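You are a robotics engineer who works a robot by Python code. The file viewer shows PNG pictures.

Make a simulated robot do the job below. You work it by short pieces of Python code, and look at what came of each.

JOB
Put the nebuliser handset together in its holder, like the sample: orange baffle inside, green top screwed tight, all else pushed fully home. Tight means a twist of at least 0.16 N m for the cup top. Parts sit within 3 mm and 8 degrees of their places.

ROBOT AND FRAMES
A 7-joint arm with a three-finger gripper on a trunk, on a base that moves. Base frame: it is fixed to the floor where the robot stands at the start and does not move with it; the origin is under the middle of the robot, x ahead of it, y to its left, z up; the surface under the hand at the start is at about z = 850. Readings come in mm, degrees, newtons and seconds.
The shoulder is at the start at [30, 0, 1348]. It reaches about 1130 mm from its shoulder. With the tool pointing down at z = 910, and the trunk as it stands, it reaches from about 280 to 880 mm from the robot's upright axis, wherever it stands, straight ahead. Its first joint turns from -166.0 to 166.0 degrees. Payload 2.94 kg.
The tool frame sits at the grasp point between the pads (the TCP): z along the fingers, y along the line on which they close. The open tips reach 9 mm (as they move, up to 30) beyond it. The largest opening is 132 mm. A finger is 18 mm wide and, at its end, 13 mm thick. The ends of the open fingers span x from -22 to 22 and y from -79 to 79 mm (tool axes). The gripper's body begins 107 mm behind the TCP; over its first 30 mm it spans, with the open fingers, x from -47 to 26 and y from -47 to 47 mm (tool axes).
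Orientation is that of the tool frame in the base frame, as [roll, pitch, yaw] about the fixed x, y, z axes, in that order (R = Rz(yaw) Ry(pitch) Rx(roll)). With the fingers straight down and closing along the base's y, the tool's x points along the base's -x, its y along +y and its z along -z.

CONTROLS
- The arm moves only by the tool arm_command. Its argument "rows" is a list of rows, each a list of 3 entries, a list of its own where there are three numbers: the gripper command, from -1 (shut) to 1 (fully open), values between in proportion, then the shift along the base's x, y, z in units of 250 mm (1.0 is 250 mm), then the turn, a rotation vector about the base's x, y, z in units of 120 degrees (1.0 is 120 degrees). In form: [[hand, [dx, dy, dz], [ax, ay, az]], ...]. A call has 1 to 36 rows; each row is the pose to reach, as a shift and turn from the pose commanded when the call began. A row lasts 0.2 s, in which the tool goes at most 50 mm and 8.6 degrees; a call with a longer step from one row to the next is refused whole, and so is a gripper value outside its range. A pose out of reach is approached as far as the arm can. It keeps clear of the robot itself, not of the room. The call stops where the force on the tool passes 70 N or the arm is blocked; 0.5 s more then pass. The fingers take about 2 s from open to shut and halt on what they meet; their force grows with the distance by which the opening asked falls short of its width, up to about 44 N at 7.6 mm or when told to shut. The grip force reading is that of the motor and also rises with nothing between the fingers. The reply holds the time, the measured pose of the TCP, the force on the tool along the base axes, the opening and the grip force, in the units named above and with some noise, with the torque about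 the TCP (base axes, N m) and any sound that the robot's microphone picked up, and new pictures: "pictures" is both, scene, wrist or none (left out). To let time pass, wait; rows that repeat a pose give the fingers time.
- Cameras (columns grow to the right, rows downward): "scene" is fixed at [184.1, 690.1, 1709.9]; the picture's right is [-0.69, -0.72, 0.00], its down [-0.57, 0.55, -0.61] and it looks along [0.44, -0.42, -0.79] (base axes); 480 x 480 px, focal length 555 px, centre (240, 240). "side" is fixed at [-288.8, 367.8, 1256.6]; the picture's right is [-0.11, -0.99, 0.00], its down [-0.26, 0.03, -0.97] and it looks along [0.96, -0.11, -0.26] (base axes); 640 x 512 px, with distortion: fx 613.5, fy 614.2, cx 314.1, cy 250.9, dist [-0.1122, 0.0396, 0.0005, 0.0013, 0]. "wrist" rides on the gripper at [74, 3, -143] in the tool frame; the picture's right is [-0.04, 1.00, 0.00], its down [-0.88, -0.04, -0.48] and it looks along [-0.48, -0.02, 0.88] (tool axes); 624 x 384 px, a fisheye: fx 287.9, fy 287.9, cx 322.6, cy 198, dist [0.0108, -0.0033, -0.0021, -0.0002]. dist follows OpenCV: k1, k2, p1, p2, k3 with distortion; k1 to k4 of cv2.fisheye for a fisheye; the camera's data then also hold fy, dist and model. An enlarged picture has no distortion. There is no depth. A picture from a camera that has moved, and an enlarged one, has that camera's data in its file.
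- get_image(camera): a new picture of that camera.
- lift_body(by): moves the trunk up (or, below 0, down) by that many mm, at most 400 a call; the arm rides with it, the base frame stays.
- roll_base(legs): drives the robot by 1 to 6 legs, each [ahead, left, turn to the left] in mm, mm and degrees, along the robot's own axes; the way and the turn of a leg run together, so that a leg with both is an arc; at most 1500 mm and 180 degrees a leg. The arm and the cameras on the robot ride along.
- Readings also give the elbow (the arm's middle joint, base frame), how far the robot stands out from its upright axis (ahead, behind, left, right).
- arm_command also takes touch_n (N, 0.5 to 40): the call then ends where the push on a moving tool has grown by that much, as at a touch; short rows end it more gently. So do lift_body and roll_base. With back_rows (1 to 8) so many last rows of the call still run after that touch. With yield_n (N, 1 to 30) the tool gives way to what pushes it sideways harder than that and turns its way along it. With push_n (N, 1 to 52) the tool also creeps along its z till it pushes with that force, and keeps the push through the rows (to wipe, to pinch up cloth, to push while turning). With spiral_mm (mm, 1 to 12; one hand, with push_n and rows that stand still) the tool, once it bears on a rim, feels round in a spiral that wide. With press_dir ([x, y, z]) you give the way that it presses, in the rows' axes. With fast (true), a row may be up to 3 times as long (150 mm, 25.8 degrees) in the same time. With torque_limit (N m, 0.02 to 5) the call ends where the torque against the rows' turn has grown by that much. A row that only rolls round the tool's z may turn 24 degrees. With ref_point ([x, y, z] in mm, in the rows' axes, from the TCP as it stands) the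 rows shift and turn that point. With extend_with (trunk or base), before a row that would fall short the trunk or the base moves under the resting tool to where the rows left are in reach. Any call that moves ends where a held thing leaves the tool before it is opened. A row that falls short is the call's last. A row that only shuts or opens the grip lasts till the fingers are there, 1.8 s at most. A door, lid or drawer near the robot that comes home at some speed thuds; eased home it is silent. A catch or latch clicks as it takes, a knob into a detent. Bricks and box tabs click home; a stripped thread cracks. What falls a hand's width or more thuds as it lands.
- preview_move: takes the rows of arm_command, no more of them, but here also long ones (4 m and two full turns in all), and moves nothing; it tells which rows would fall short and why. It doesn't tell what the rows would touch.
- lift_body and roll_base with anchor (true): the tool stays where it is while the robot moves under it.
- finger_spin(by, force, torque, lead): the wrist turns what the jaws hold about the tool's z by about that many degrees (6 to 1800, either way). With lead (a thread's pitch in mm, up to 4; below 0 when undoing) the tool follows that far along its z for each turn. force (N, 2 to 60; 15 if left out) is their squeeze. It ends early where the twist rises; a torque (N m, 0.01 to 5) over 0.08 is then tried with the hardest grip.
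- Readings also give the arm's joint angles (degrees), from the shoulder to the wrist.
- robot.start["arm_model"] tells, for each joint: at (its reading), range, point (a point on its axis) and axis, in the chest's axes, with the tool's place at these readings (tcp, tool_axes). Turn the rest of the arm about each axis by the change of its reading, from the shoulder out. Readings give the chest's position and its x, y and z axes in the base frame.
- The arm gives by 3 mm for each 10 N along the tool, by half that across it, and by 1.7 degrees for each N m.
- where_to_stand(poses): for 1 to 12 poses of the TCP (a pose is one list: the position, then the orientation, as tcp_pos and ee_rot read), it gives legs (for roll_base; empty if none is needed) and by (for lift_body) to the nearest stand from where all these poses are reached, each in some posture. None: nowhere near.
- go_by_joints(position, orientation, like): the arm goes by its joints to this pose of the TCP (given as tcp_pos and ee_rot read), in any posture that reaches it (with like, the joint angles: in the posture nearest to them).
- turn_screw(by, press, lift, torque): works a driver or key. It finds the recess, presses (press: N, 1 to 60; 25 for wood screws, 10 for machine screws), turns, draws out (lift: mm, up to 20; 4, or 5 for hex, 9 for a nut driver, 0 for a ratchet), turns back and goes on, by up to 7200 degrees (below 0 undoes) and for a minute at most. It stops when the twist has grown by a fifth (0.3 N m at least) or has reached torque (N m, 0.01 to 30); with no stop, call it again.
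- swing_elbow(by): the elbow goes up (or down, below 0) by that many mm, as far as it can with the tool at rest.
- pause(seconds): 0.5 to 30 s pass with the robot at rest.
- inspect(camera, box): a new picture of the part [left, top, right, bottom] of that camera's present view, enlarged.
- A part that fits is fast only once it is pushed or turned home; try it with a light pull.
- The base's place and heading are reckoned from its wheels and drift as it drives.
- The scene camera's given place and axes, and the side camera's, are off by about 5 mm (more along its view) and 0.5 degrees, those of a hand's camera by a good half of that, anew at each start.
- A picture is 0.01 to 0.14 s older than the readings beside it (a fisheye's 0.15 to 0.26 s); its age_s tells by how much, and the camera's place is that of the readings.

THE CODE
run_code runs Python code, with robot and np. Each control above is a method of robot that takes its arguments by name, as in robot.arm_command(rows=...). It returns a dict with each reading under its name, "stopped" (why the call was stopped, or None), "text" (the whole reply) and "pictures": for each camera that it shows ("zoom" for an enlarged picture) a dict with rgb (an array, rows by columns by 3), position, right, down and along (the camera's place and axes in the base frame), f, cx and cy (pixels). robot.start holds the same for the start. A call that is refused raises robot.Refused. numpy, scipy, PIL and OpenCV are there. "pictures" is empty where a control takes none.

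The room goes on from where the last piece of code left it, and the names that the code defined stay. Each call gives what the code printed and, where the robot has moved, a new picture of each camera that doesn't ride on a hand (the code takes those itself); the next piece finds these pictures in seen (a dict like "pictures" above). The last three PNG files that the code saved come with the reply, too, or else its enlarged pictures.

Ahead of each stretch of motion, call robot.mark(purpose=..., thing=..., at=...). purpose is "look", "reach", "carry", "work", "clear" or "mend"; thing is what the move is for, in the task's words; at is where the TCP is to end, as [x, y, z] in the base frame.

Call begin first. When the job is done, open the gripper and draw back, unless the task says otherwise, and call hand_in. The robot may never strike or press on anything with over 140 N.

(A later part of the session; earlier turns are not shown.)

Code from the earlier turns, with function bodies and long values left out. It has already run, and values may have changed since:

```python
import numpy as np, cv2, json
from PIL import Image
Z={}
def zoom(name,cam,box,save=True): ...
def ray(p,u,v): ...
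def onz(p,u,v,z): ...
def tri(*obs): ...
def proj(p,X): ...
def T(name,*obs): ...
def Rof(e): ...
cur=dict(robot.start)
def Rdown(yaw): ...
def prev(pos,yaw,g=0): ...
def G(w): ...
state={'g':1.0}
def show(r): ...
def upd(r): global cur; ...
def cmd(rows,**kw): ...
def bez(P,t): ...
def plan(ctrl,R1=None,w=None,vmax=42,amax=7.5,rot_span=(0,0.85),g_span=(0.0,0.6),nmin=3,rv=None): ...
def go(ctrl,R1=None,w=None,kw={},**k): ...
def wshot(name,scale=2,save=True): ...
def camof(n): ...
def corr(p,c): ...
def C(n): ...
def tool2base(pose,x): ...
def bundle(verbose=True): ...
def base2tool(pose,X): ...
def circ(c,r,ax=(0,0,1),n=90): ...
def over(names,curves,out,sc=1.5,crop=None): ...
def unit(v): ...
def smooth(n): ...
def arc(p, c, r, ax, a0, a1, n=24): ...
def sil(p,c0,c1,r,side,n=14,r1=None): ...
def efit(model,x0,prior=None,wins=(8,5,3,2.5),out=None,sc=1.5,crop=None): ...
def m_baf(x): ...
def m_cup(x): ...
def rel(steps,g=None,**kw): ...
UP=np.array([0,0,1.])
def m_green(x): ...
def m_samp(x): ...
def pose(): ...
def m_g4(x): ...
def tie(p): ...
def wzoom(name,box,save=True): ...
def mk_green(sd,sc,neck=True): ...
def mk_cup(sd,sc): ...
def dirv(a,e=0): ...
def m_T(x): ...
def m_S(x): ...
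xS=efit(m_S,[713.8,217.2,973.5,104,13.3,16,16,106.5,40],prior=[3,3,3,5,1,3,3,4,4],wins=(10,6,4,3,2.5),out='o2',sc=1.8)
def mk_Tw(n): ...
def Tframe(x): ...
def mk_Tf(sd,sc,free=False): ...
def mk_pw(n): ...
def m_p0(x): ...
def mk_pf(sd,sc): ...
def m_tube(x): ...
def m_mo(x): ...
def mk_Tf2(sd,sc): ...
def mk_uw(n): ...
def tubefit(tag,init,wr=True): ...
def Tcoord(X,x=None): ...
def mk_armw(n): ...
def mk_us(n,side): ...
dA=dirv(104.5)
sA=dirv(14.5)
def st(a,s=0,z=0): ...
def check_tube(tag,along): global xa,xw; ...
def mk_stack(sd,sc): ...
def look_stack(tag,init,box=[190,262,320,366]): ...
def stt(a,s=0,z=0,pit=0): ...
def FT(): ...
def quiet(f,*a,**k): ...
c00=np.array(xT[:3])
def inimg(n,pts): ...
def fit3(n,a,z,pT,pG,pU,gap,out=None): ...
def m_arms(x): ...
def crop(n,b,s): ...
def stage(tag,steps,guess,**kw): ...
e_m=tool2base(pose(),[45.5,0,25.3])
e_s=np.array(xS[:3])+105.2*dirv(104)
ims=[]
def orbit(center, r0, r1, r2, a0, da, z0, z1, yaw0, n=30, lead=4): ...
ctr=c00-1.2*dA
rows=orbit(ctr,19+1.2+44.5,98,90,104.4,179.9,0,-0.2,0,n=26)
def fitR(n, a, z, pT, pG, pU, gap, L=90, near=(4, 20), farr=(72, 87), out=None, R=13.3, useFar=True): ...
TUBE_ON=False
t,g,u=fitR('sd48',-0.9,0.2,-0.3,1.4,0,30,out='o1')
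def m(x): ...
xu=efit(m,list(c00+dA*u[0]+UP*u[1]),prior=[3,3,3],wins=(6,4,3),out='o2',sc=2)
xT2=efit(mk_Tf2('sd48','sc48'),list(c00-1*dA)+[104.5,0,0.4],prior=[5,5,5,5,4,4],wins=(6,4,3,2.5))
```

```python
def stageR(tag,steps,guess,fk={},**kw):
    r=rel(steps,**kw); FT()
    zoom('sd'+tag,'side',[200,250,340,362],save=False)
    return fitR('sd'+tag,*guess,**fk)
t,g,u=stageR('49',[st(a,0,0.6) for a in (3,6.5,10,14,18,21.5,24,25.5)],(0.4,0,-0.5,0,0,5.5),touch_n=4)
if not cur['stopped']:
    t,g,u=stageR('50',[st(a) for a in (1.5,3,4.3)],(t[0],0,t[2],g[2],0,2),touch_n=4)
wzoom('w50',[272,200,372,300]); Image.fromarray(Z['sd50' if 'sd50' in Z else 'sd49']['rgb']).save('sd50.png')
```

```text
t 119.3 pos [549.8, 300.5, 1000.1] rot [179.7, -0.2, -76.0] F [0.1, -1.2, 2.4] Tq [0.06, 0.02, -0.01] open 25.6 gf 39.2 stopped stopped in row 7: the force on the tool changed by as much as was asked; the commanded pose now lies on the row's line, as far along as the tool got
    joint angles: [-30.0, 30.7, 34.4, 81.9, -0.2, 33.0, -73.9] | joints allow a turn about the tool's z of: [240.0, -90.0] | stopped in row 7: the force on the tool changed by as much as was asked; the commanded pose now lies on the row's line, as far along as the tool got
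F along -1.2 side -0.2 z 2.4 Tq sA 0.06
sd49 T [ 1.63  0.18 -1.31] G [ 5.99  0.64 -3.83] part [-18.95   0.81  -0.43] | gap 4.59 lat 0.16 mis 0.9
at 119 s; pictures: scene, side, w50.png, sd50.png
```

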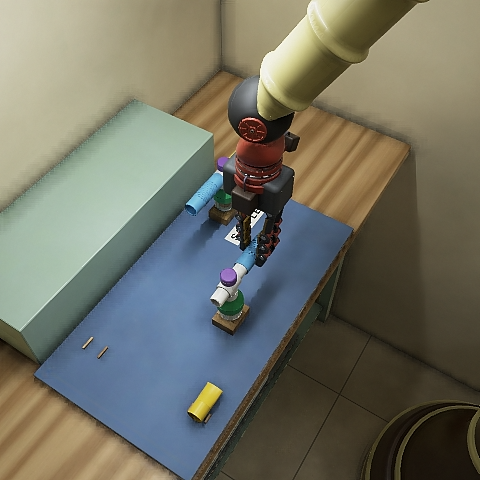

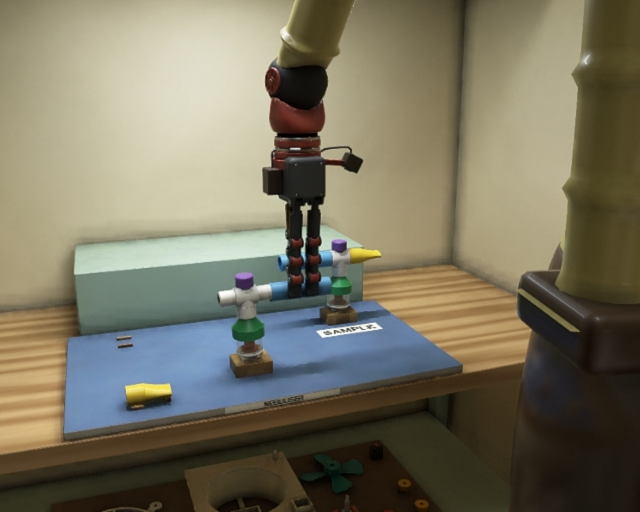

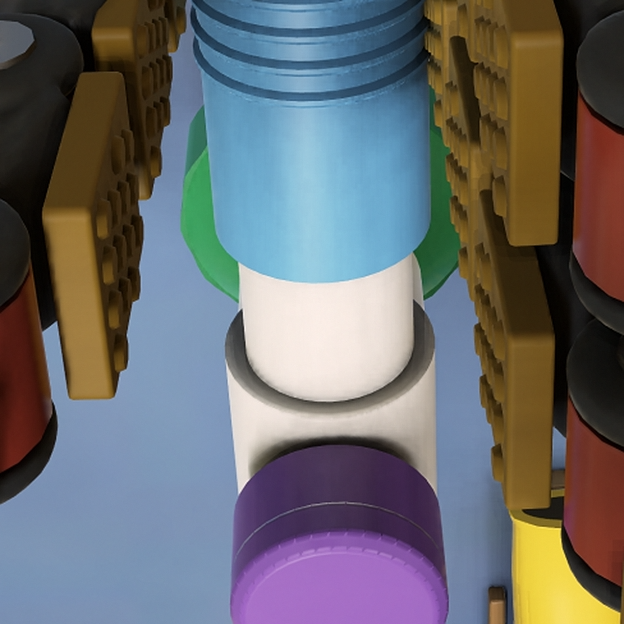

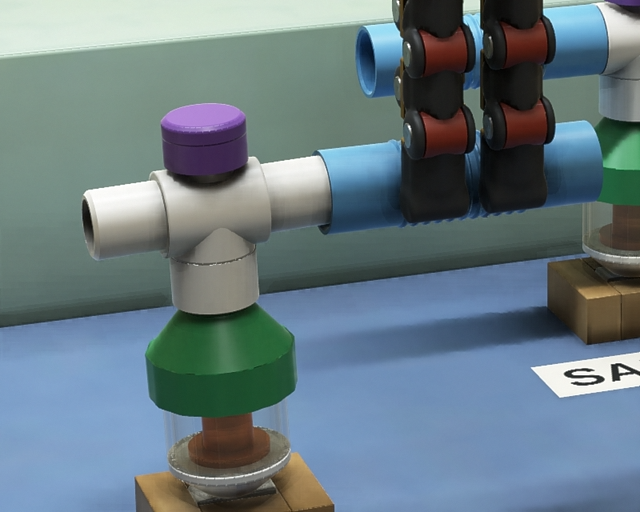

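```python
t,g,u=fitR('sd49',5.8,0.5,-2.5,-3.5,-0.3,19,out='o1')
zoom('sd49z','side',[240,272,300,320]); zoom('sc49z','scene',[222,244,266,288])
zoom('sc49','scene',[190,235,285,330],save=False)
xT2=efit(mk_Tf2('sd49','sc49'),list(c00+t[0]*dA+t[1]*UP)+[104.5,t[2],0.4],prior=[5,5,5,5,4,4],wins=(6,4,3,2.5))
print(Tcoord(xT2[:3]))
```

```text
sd49 T [ 5.41  0.4  -2.24] G [ 5.8   0.59 -3.03] part [-29.92   0.86  -0.3 ] | gap 19.32 lat -0.92 mis 1.9
fit [529.9, 376.24, 974.77, 104.33, -2.03, 0.12] rms 0.65
[5.23 0.33 0.39]
at 119 s; pictures: o1.png, sd49z.png, sc49z.png
```

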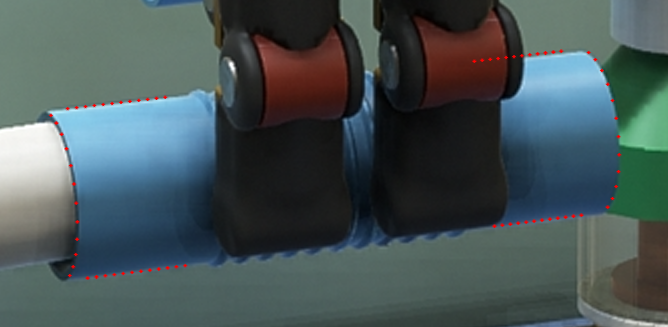

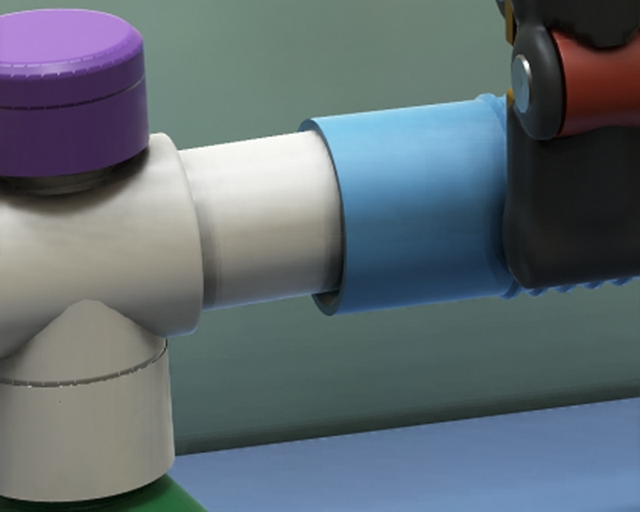

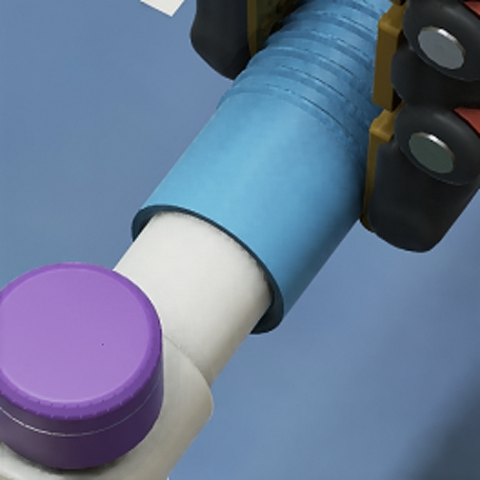

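```python
r=rel([st(0,0,0.8),st(0.3,0,1.4),st(0.3,0,1.4)]); FT()
zoom('sd50','side',[200,250,340,362])
t,g,u=fitR('sd50',4.5,0.5,-2,-2.5,-0.3,18,out='o1')
```

```text
t 120.0 pos [550.0, 300.7, 1000.0] rot [179.6, -0.3, -75.9] F [-0.1, -1.6, 3.1] Tq [0.09, 0.03, 0.0] open 25.6 gf 39.1 stopped None
    joint angles: [-30.0, 30.7, 34.4, 81.9, -0.1, 33.1, -74.0] | joints allow a turn about the tool's z of: [240.0, -90.0]
F along -1.5 side -0.5 z 3.1 Tq sA 0.09
sd50 T [ 5.53  0.37 -2.19] G [ 6.03  0.64 -3.18] part [-29.64   0.9   -0.26] | gap 19.17 lat -0.81 mis 1.9
at 120 s; pictures: scene, side, sd50.png, o1.png
```

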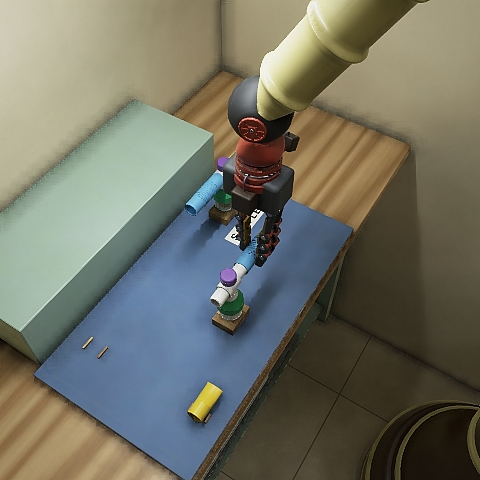

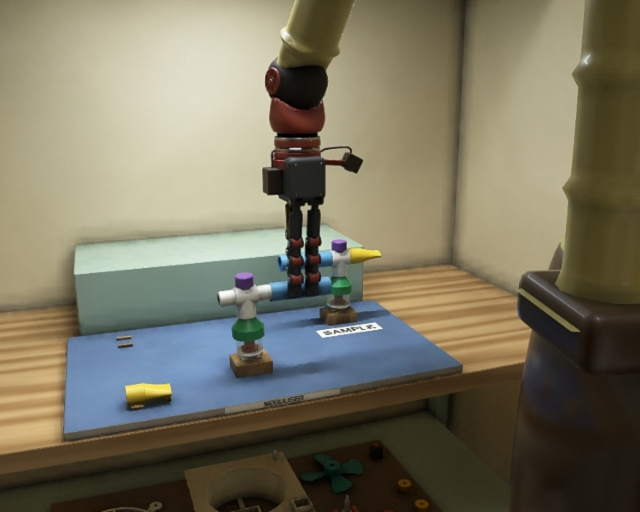

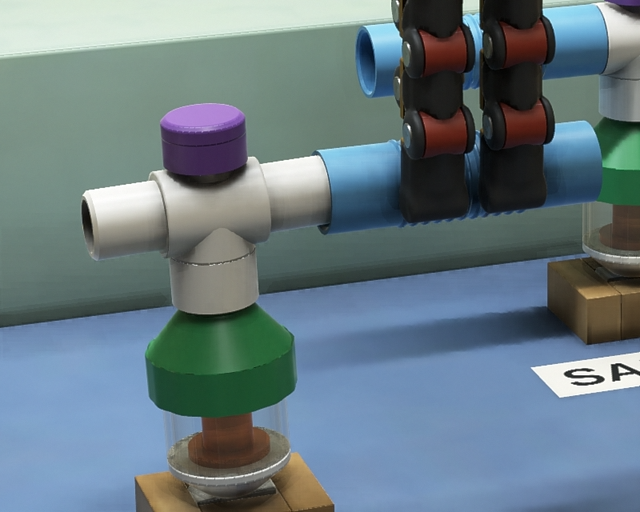

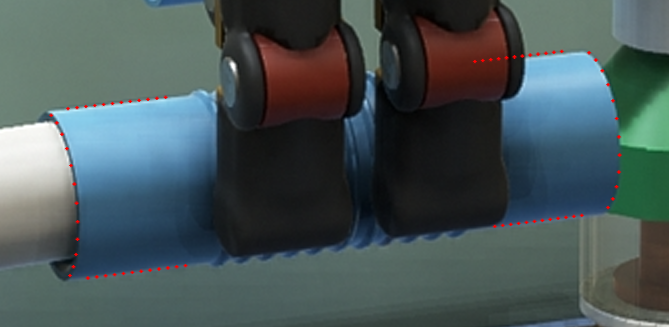

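```python
r=rel([st(0,0,1.2),st(0,0,2),st(0,0,2),st(0,0,2)]); FT()
zoom('sd51','side',[200,250,340,362])
t,g,u=fitR('sd51',4.5,0.8,-2,-2.5,-0.3,18,out='o1')
```

```text
t 120.9 pos [547.8, 301.5, 1002.8] rot [179.6, -0.3, -76.0] F [-0.2, 0.5, -2.1] Tq [-0.02, 0.01, 0.0] open 25.6 gf 38.5 stopped None
    mean force: [0.16, 0.29, -0.8] | joint angles: [-30.2, 30.5, 34.4, 82.1, -0.4, 33.2, -73.6] | joints allow a turn about the tool's z of: [240.0, -90.0]
F along 0.2 side 0.2 z -0.8 Tq sA -0.02
sd51 T [ 3.19  0.89 -0.98] G [ 3.53  1.22 -1.5 ] part [-29.21   2.2   -0.32] | gap 16.42 lat 0.76 mis 0.7
at 121 s; pictures: scene, side, sd51.png, o1.png
```

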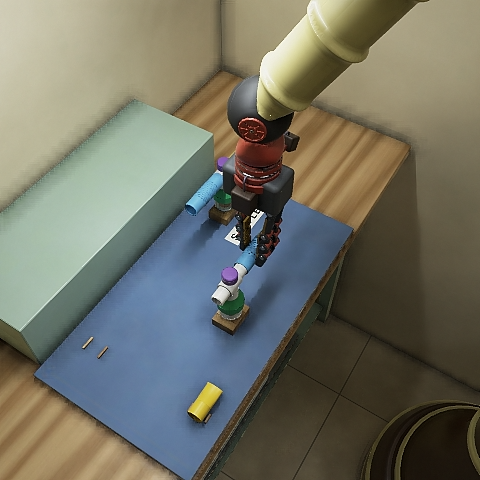

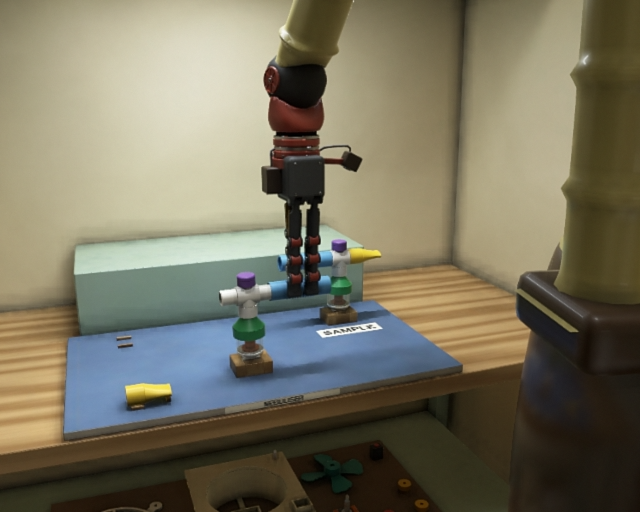

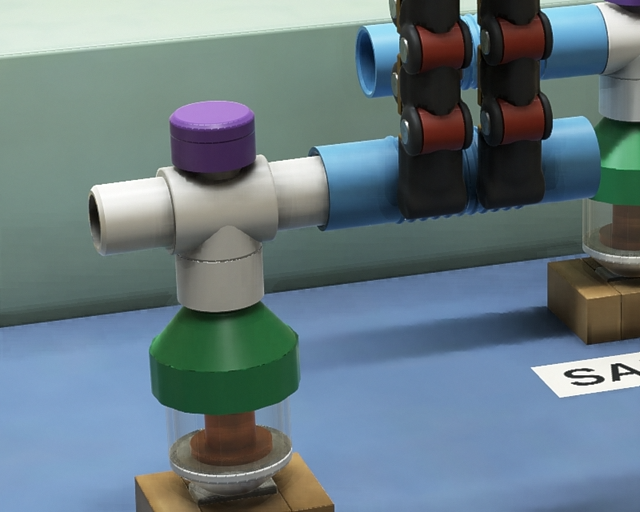

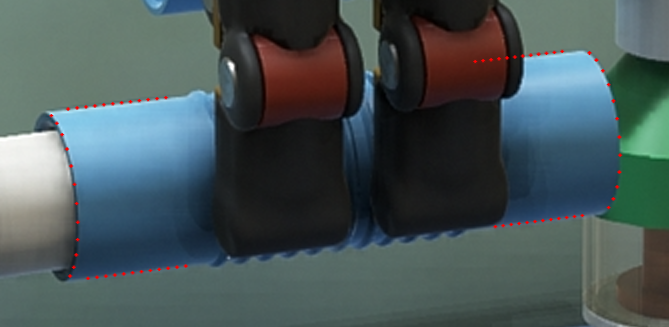

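```python
t,g,u=stageR('52',[st(1.5,0,-1),st(3.5,0,-1.7),st(5.5,0,-1.9),st(7,0,-1.9)],(2,0.3,-1,-1,-0.3,9),touch_n=4)
Image.fromarray(Z['sd52']['rgb']).save('sd52.png')
```

```text
t 122.2 pos [547.3, 307.4, 1000.8] rot [179.7, -0.4, -75.8] F [0.1, 0.1, -0.9] Tq [-0.01, 0.01, 0.03] open 25.6 gf 38.4 stopped None
    joint angles: [-30.8, 30.9, 34.4, 81.7, -0.4, 33.2, -73.0] | joints allow a turn about the tool's z of: [240.0, -90.0]
F along 0.1 side 0.1 z -0.9 Tq sA -0.01
sd52 T [ 0.72 -0.02  0.19] G [ 1.33  0.23 -0.65] part [-22.39   0.24  -0.37] | gap 7.11 lat 0.34 mis -0.6
at 122 s; pictures: scene, side, sd52.png
```

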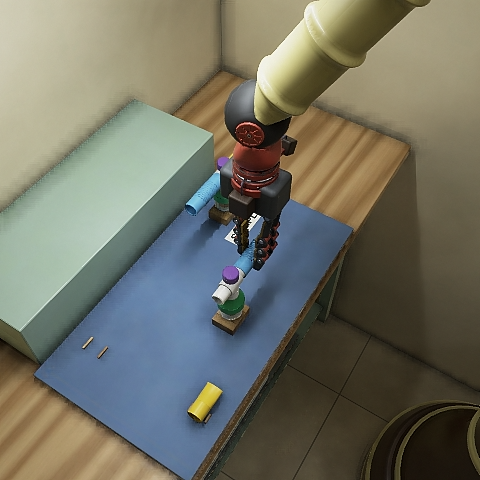

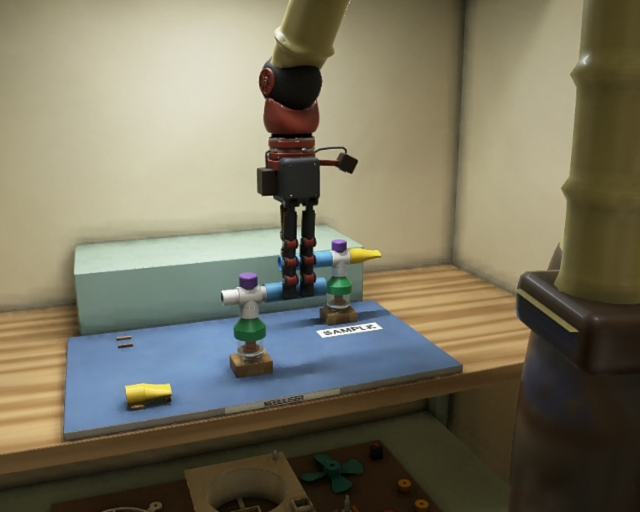

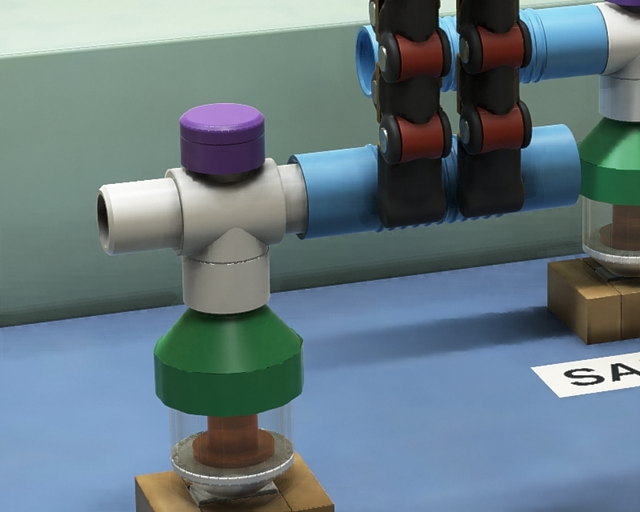

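```python
t,g,u=stageR('53',[st(a) for a in (2,4,5.5,6.8)],(1.5,0.1,-0.3,-1,-0.3,2),touch_n=4)
Image.fromarray(Z['sd53']['rgb']).save('sd53.png'); wzoom('w53',[272,200,372,300])
```

```text
t 123.5 pos [543.5, 314.5, 1000.1] rot [179.7, -0.4, -75.8] F [0.4, -0.2, -0.2] Tq [-0.03, 0.05, -0.02] open 25.6 gf 39.0 stopped None
    joint angles: [-31.5, 31.0, 34.3, 81.5, -0.4, 33.3, -72.2] | joints allow a turn about the tool's z of: [240.0, -100.0]
F along -0.3 side 0.3 z -0.2 Tq sA -0.02
sd53 T [ 1.66 -0.27 -0.23] G [ 2.15  0.02 -1.1 ] part [-14.43   0.32  -0.39] | gap 0.09 lat 0.53 mis -0.2
at 124 s; pictures: scene, side, sd53.png, w53.png
```

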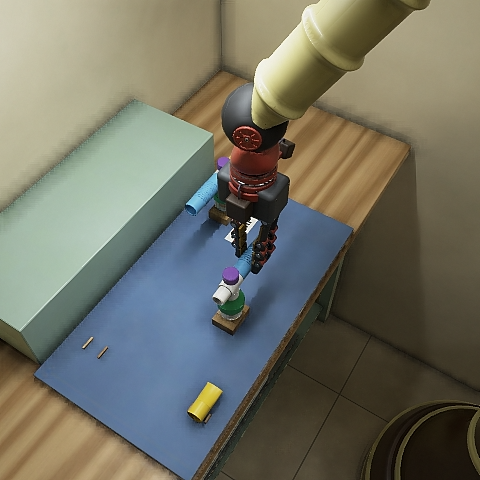

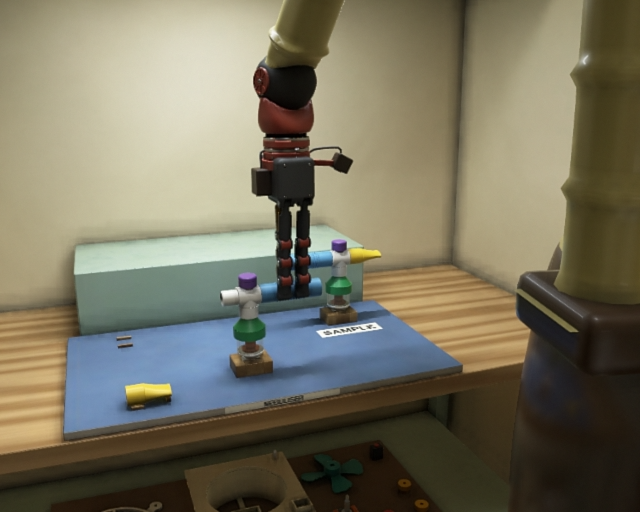

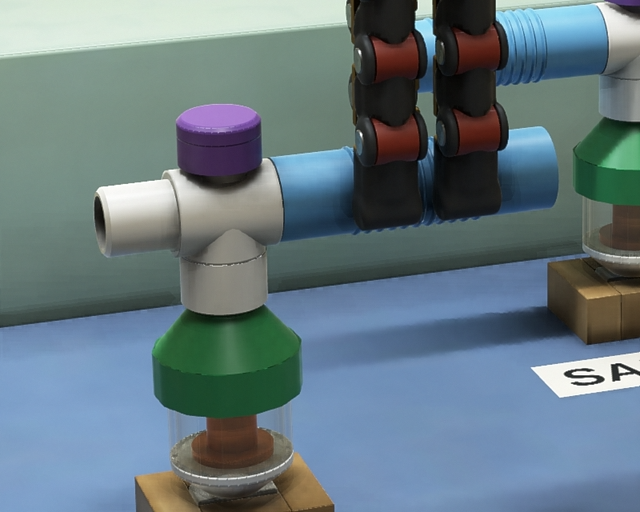

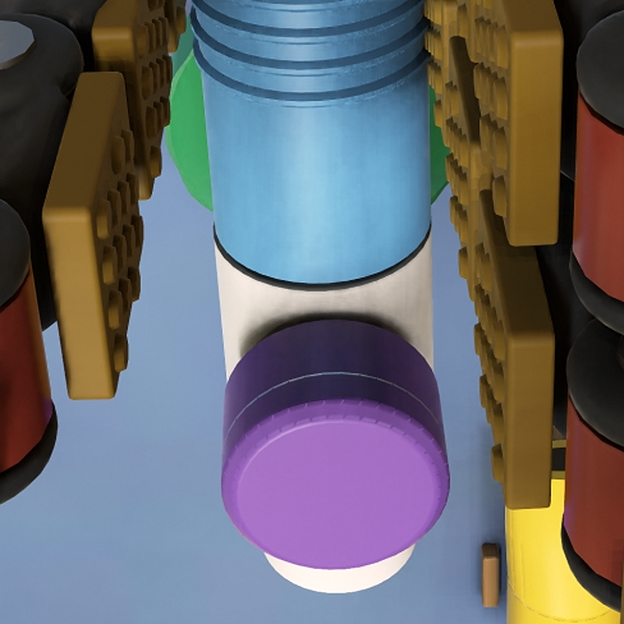

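```python
ref=(35*dA-25*UP).tolist()
path=[(2,0.3,-1.2),(4.5,0.7,-2.6),(7,1.1,-4),(9.5,1.5,-5.2),(12,1.8,-6.1),(14.3,2.0,-6.7),(16.5,2.0,-7.1),(18.5,2.0,-7.4)]
t,g,u=stageR('54',[stt(a,0,z,p_) for a,z,p_ in path+path[-1:]*2],(13.5,1,-8.5,-7.5,-8.3,0),ref_point=ref,touch_n=20)
Image.fromarray(Z['sd54']['rgb']).save('sd54.png')
```

```text
t 125.7 pos [541.4, 331.0, 1008.6] rot [179.6, -8.3, -75.7] F [2.1, -11.8, 5.1] Tq [-0.29, -0.09, -0.03] open 25.6 gf 39.3 stopped None
    mean force: [2.4, -11.6, 4.22] | joint angles: [-36.5, 33.0, 32.8, 78.7, -12.0, 39.2, -58.3] | joints allow a turn about the tool's z of: [230.0, -110.0]
F along -11.8 side -0.6 z 4.22 Tq sA -0.3
sd54 T [14.23  0.23 -8.7 ] G [13.99  0.64 -7.76] part [-1.3   2.81 -8.22] | gap -0.25 lat 0.2 mis 0.5
at 126 s; pictures: scene, side, sd54.png
```

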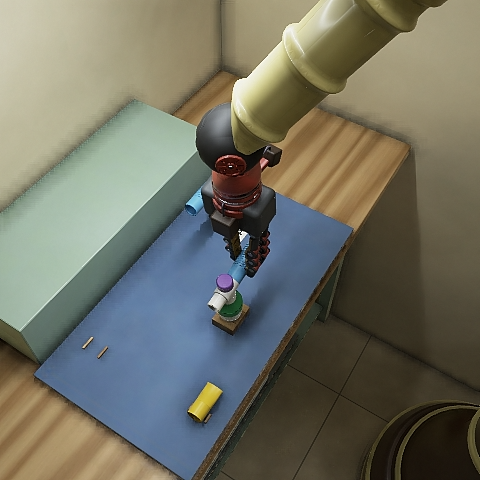

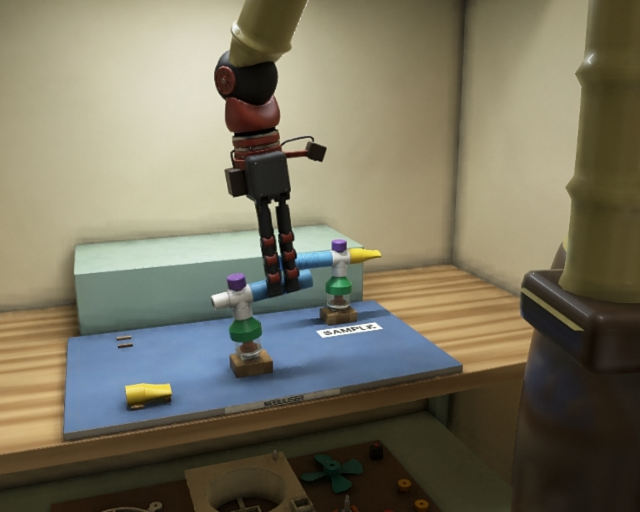

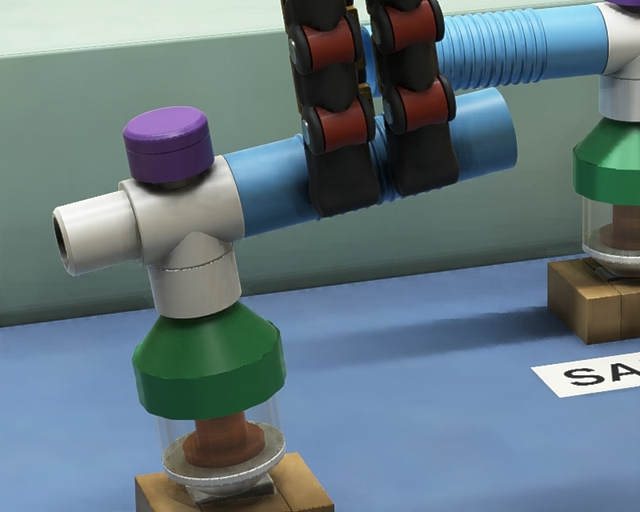

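```python
ref=(38*dA-20*UP).tolist()
back=[(-4,0,0.7),(-8.5,-0.4,2.0),(-13,-1.0,4.2),(-17,-1.6,6.4),(-20,-2.0,7.9)]
r=rel([stt(a,0,z,p_) for a,z,p_ in back],ref_point=ref)
t,g,u=stageR('55',[st(-a) for a in (2,4,5.5)],(0,0,0,0,0,5),touch_n=4)
Image.fromarray(Z['sd55']['rgb']).save('sd55.png')
```

```text
t 127.0 pos [545.4, 313.8, 1000.5] rot [179.8, 0.1, -76.0] F [0.0, -0.2, -1.0] Tq [0.0, -0.01, -0.03] open 25.6 gf 38.8 stopped None
    joint angles: [-31.2, 31.1, 34.2, 81.5, 0.3, 33.2, -73.2] | joints allow a turn about the tool's z of: [240.0, -100.0]
t 127.8 pos [545.5, 309.3, 999.5] rot [179.8, 0.1, -76.0] F [-0.7, -0.6, 0.1] Tq [0.02, -0.01, -0.01] open 25.6 gf 39.0 stopped None
    joint angles: [-30.7, 30.9, 34.3, 81.8, 0.3, 32.9, -73.6] | joints allow a turn about the tool's z of: [240.0, -90.0]
F along -0.4 side -0.8 z 0.1 Tq sA 0.02
sd55 T [ 0.19 -0.    0.23] G [ 0.36  0.27 -0.07] part [-21.17  -0.23   0.09] | gap 5.36 lat -0.14 mis -0.1
at 128 s; pictures: scene, side, sd55.png
```

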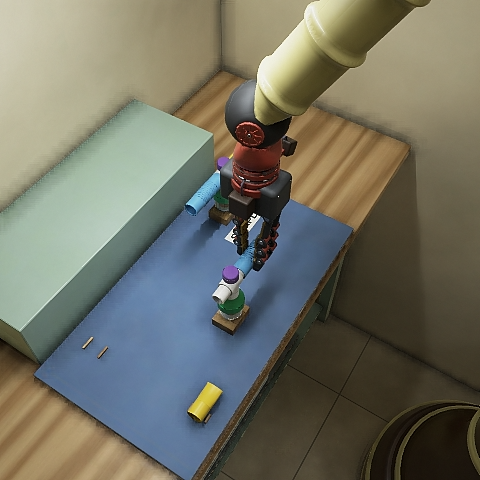

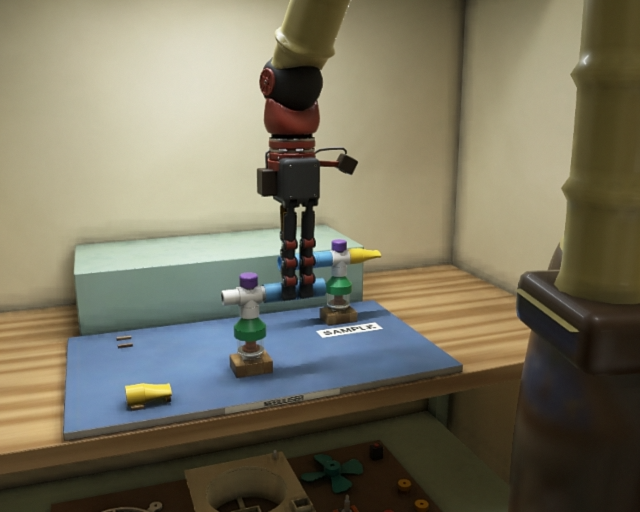

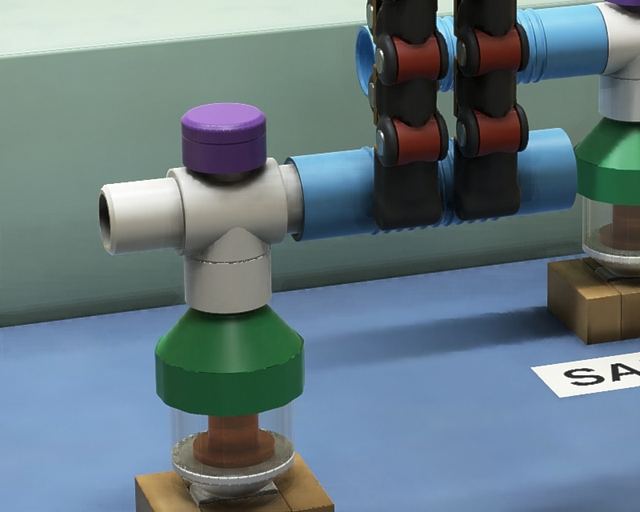

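```python
p0=np.array(cur['tcp_pos'])
a0=-21.17-44.5      # tcp along, from the camera
def P(a,z=0): return p0+dA*(a-a0)+UP*z
# straight out, arch over the cap, straight in
A=[(-72,0),(-82,0),(-91,0.5),(-98,6),(-100,20),(-94,38),(-78,54),(-53,64),(-22,68),(10,68),(40,66),(66,59),(86,46),(98,30),(102,15),(100,5),(96,1),(93,0.3),(91.5,0.3)]
rows=[[state['g'],((P(a,z)-p0)/250).tolist(),[0,0,0.3/120*min(1,i/8)]] for i,(a,z) in enumerate(A)]
robot.mark(purpose='mend',thing='blue tube',at=P(61).round(1).tolist())
r=cmd(rows)
zoom('sd56','side',[150,255,290,367]); zoom('sc56','scene',[165,265,260,360]); wzoom('w56',[232,40,412,220])
t,g,u=fit3('sd56',0.2,0,0.2,0,0,30)
```

```text
t 131.8 pos [508.3, 460.4, 999.0] rot [179.6, 0.4, -75.4] F [-0.1, 0.1, -0.3] Tq [-0.03, 0.01, 0.0] open 25.6 gf 38.8 stopped None
    joint angles: [-43.7, 38.5, 30.1, 72.2, 0.9, 39.0, -61.6] | joints allow a turn about the tool's z of: [230.0, -110.0]
sd56 T [ 0.57 -0.   -0.34] G [0.73 0.28 0.17] tube [46.13 -0.42  0.34] | gap 29.56 lat -0.15 mis 0.7 | T on neck: lat -0.43 ax -0.28 kink -0.5 False
at 132 s; pictures: scene, side, sd56.png, sc56.png, w56.png
```

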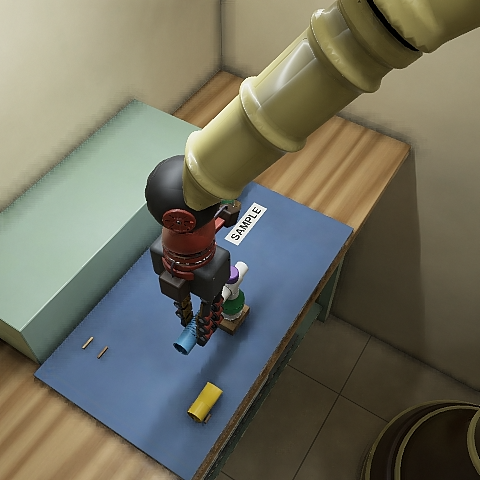

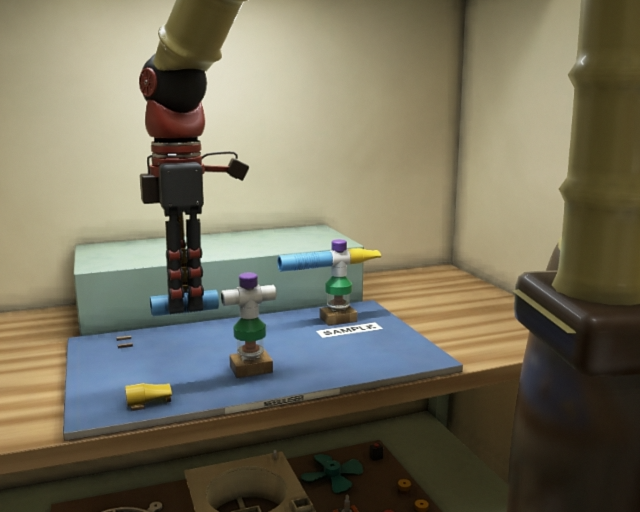

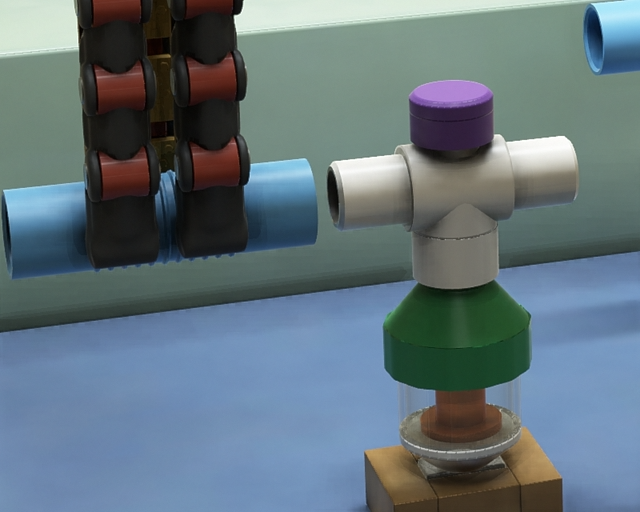

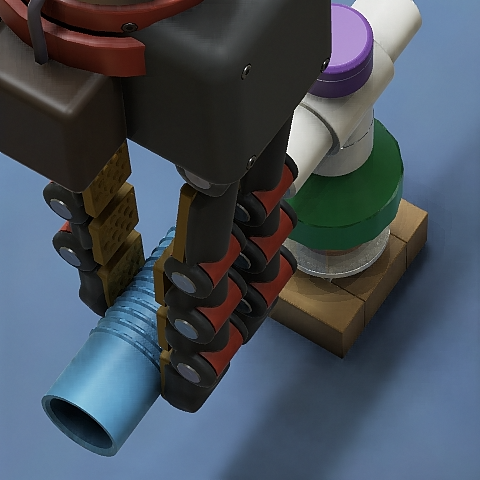

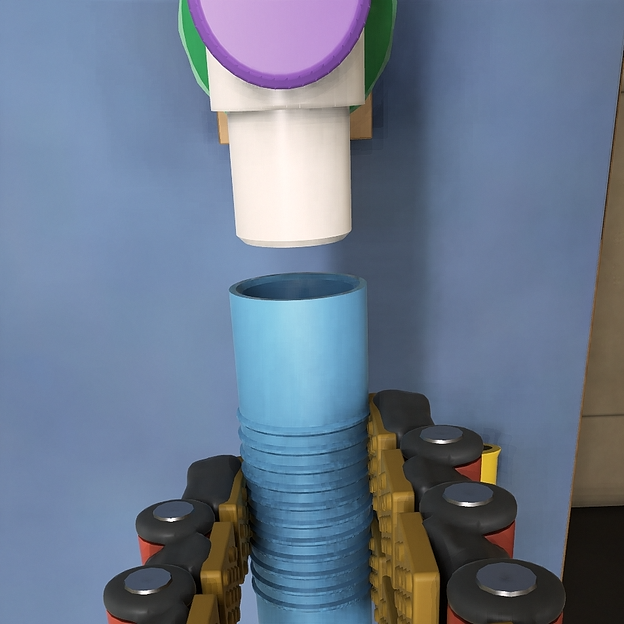

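```python
t,g,u=stage('57',[st(-a,0.6,0.1) for a in (2,4.5,7,9.5,12,15,18,21,23.5)],(0.6,0,-0.3,0,0.3,6),touch_n=3)
if not cur['stopped'] and t[0]>-1:
    t,g,u=stage('58',[st(-a) for a in (1.7,3.4,5)],(t[0],0,t[2],g[2],0.3,2),touch_n=4)
    Image.fromarray(Z['sd58']['rgb']).save('sd58.png')
wzoom('w58',[272,60,372,160])
```

```text
t 134.1 pos [513.3, 437.7, 1000.3] rot [179.6, 0.4, -75.4] F [0.2, -0.3, 0.2] Tq [-0.02, 0.0, 0.01] open 25.6 gf 38.9 stopped None
    joint angles: [-41.9, 36.9, 30.9, 74.1, 0.9, 37.9, -63.3] | joints allow a turn about the tool's z of: [230.0, -110.0]
F along -0.3 side 0.1 z 0.2 Tq sA -0.02
sd57 T [ 0.47 -0.09 -0.29] G [0.7  0.16 0.12] tube [ 2.229e+01 -2.000e-02  3.800e-01] | gap 5.83 lat 0.18 mis 0.7 | T on neck: lat -0.45 ax -0.26 kink -0.4 True
t 135.1 pos [515.5, 433.8, 999.1] rot [179.6, 0.4, -75.4] F [-1.0, -0.2, 0.2] Tq [0.0, 0.02, 0.02] open 25.6 gf 38.7 stopped None
    joint angles: [-41.5, 36.8, 31.0, 74.2, 0.9, 37.8, -63.8] | joints allow a turn about the tool's z of: [230.0, -110.0]
F along 0.1 side -1.0 z 0.2 Tq sA 0.01
sd58 T [ 0.54  0.02 -0.36] G [ 0.91  0.36 -0.09] tube [17.38  0.5   0.42] | gap 0.84 lat 0.58 mis 0.8 | T on neck: lat -0.51 ax -0.34 kink -0.3 True
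at 135 s; pictures: scene, side, sd58.png, w58.png
```

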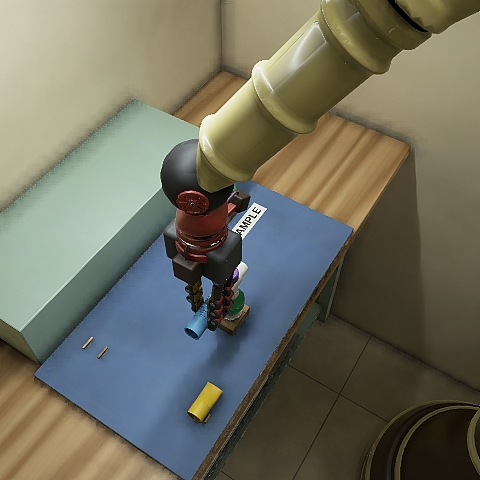

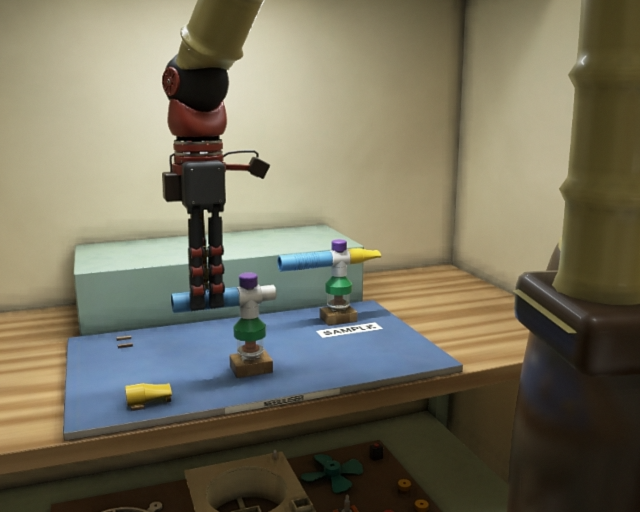

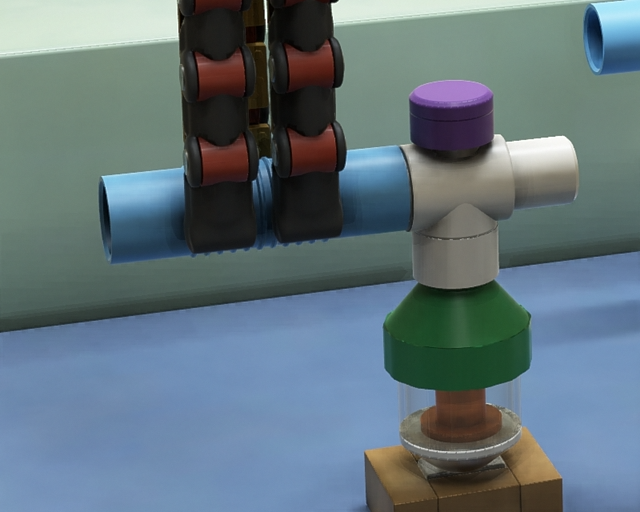

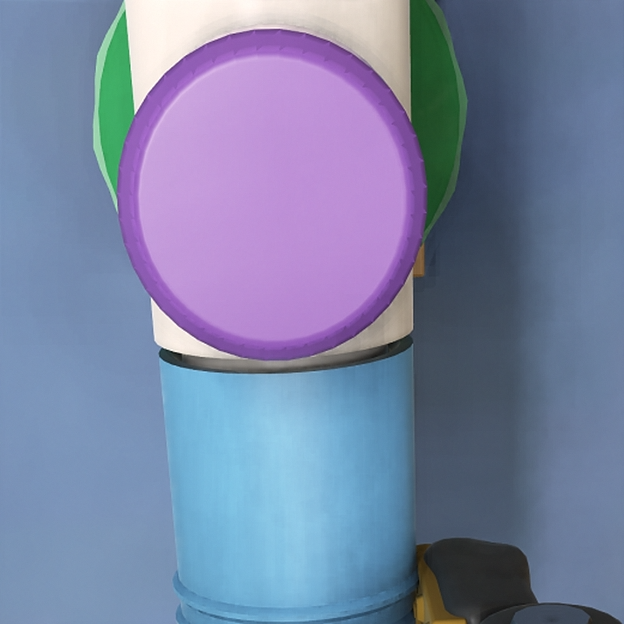

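```python
robot.mark(purpose='work',thing='blue tube',at=[516,430,999.5])
ref=(-35*dA-25*UP).tolist()
path=[(-2.5,0.1,0.7),(-5,0.5,2.0),(-7.5,0.9,3.3),(-10,1.3,4.5),(-12.5,1.6,5.4),(-15,1.8,6.1),(-17.5,1.9,6.6),(-20,1.8,7.0)]
t,g,u=stage('59',[stt(a,0,z,p_) for a,z,p_ in path+path[-1:]*2],(-13,1,8.2,7.3,8,0),ref_point=ref,touch_n=20)
Image.fromarray(Z['sd59']['rgb']).save('sd59.png')
```

```text
t 137.3 pos [520.7, 415.2, 1007.8] rot [179.8, 8.2, -75.7] F [-4.9, 13.0, 4.9] Tq [0.43, 0.28, -0.08] open 25.6 gf 38.9 stopped None
    mean force: [-4.5, 11.88, 4.51] | joint angles: [-36.7, 33.0, 33.5, 77.4, 14.2, 33.7, -79.3] | joints allow a turn about the tool's z of: [250.0, -90.0]
F along 12.6 side -1.4 z 4.51 Tq sA 0.49
sd59 T [-12.61   0.98   7.93] G [-11.93   1.38   7.07] tube [2.95 2.82 8.28] | gap -0.34 lat -0.33 mis 0.3 | T on neck: lat -0.27 ax -0.3 kink 0.9 True
at 137 s; pictures: scene, side, sd59.png
```

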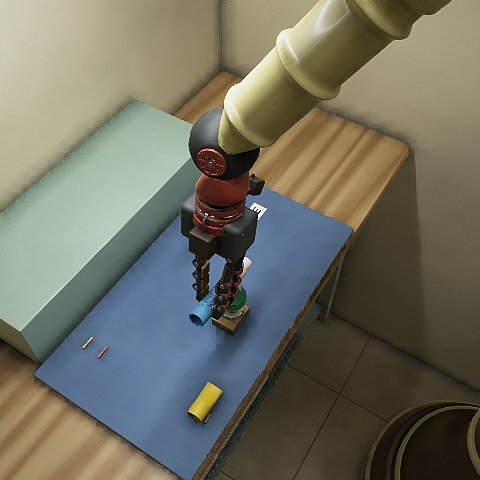

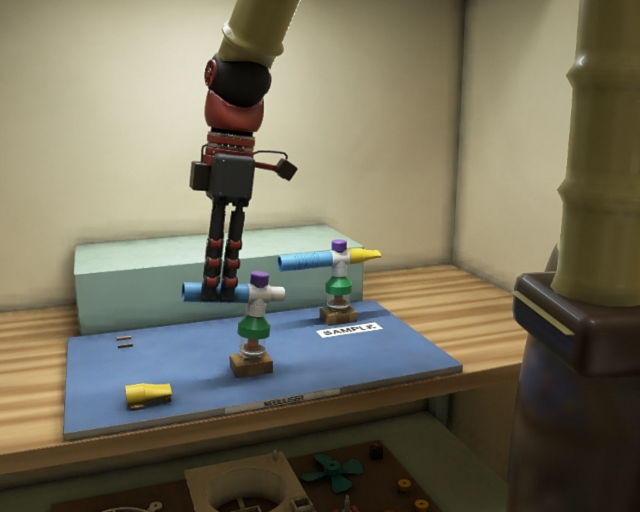

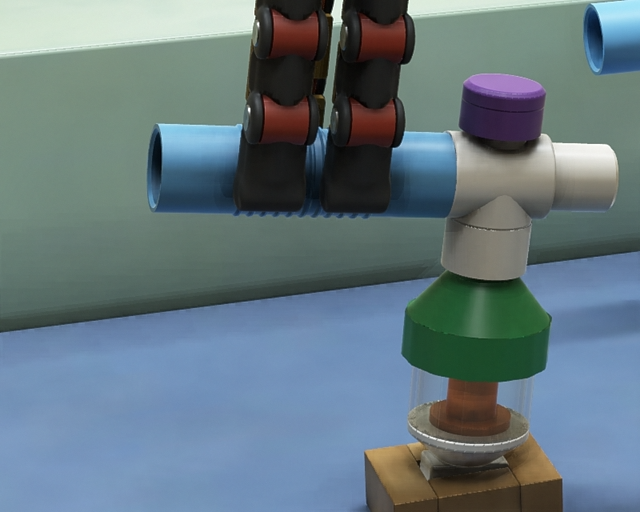

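```python
ref=(-38*dA-20*UP).tolist()
back=[(4,0,-0.7),(8,-0.3,-2.0),(12,-0.8,-4.0),(15.5,-1.4,-6.0),(18,-1.9,-7.4),(18,-1.9,-7.4)]
t,g,u=stage('60',[stt(a,0,z,p_) for a,z,p_ in back],(0,0,0,0,0,0),ref_point=ref)
robot.mark(purpose='clear',thing='blue tube',at=list(cur['tcp_pos']))
r=cmd([[G(42),[0,0,0],[0,0,0]]])
zoom('sd61','side',[150,255,290,367]); t,g,u=fit3('sd61',t[0],0,t[2],g[2],-2,0)
wzoom('w61',[262,60,382,180])
```

```text
t 138.8 pos [515.1, 428.7, 999.0] rot [-180.0, -0.1, -75.4] F [0.2, 0.5, 0.1] Tq [-0.01, 0.01, 0.03] open 25.6 gf 38.7 stopped None
    joint angles: [-41.4, 36.5, 31.2, 74.6, 0.0, 37.3, -63.1] | joints allow a turn about the tool's z of: [230.0, -110.0]
F along 0.4 side 0.3 z 0.1 Tq sA -0.01
sd60 T [-2.21  0.57 -0.18] G [-3.01  0.74  2.35] tube [15.74  0.26 -0.09] | gap 1.95 lat -0.25 mis 0.1 | T on neck: lat -0.53 ax -0.18 kink -2.5 True
t 139.6 pos [515.2, 428.8, 998.9] rot [179.9, -0.1, -75.4] F [0.0, 0.1, 0.3] Tq [0.05, -0.01, -0.02] open 41.6 gf 0.0 stopped None
    mean force: [-0.03, -0.12, 0.21] | joint angles: [-41.4, 36.6, 31.1, 74.6, -0.1, 37.5, -63.1] | joints allow a turn about the tool's z of: [230.0, -110.0]
sd61 T [ 0.89  0.07 -1.85] G [0.13 0.23 0.62] tube [14.11  0.27 -3.79] | gap -2.79 lat 0.63 mis -1.9 | T on neck: lat -0.54 ax -0.15 kink -2.5 True
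at 140 s; pictures: scene, side, sd61.png, w61.png
```

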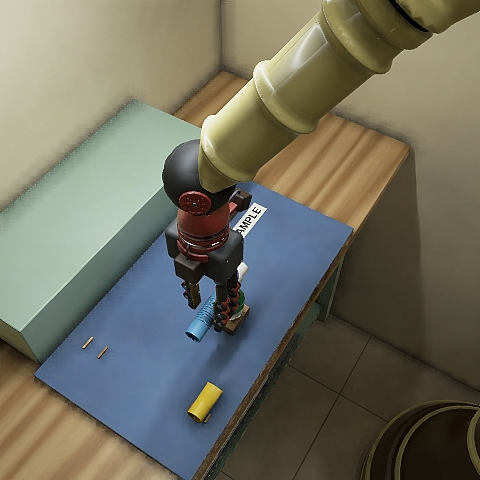

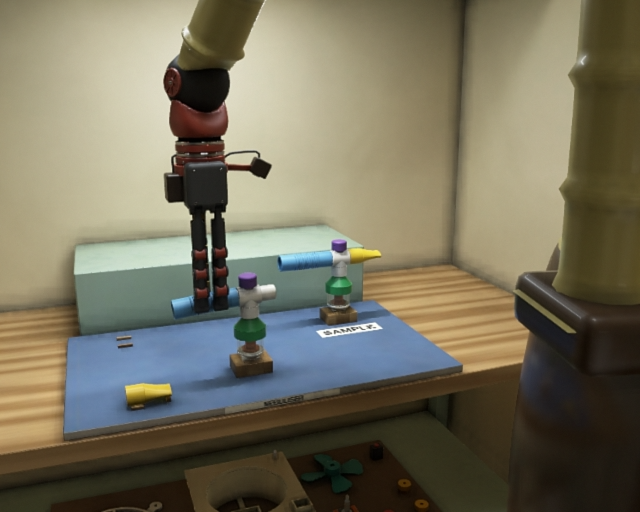

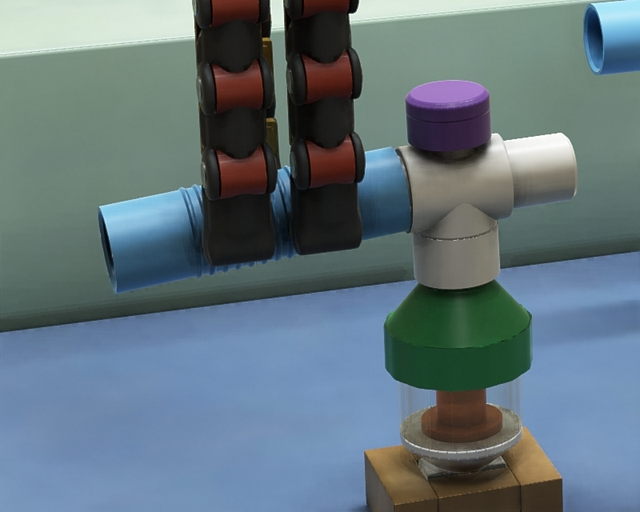

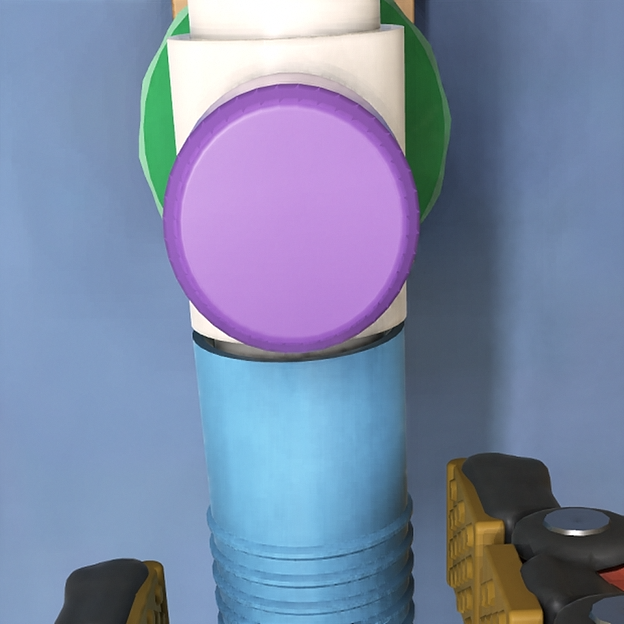

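```python
p0=np.array(cur['tcp_pos'])
capc=c00+dA*(0.6)+UP*48.8
robot.mark(purpose='mend',thing='white T-piece',at=capc.round(1).tolist())
print('cap in tool',base2tool(pose(),onz(C('w61'),292,223,1003.6)).round(1), onz(C('w61'),292,223,1003.6).round(1))
tgt=np.array([531.0,371.6,1022.8])
r=go([p0+UP*14-dA*15,tgt+dA*20,tgt],Rdown(284.4),w=38,vmax=16)
r=cmd([[G(16),[0,0,0],[0,0,0]]])
zoom('sd62','side',[150,255,290,367])
r=rel([[0,0,z] for z in (2,4,5.5,5.5,5.5)],touch_n=8)
zoom('sd63','side',[150,255,290,367]); wzoom('w63',[262,115,382,235])
```

```text
cap in tool [58.4  1.2 -4.6] [ 528.8  372.  1003.6]
t 141.2 pos [533.5, 373.4, 1023.4] rot [179.9, 0.0, -75.4] F [0.6, -0.6, 0.7] Tq [-0.02, 0.0, 0.0] open 37.4 gf 0.0 stopped None
    joint angles: [-36.5, 31.6, 32.1, 79.0, 0.1, 37.1, -68.2] | joints allow a turn about the tool's z of: [240.0, -100.0]
t 142.3 pos [533.3, 373.0, 1023.4] rot [179.7, -0.1, -76.0] F [-0.3, -0.4, -0.5] Tq [-0.02, 0.01, 0.0] open 25.5 gf 36.4 stopped None
    mean force: [-0.03, 0.02, 0.22] | joint angles: [-36.5, 31.6, 32.1, 79.0, 0.0, 37.2, -67.7] | joints allow a turn about the tool's z of: [240.0, -100.0]
t 143.5 pos [532.2, 372.3, 1028.9] rot [179.7, -0.1, -76.0] F [-0.6, 0.4, -0.9] Tq [-0.01, 0.0, 0.01] open 25.5 gf 36.1 stopped None
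    mean force: [0.0, -0.1, -0.21] | joint angles: [-36.5, 31.2, 32.0, 79.2, 0.0, 37.5, -67.7] | joints allow a turn about the tool's z of: [240.0, -100.0]
at 144 s; pictures: scene, side, sd62.png, sd63.png, w63.png
```

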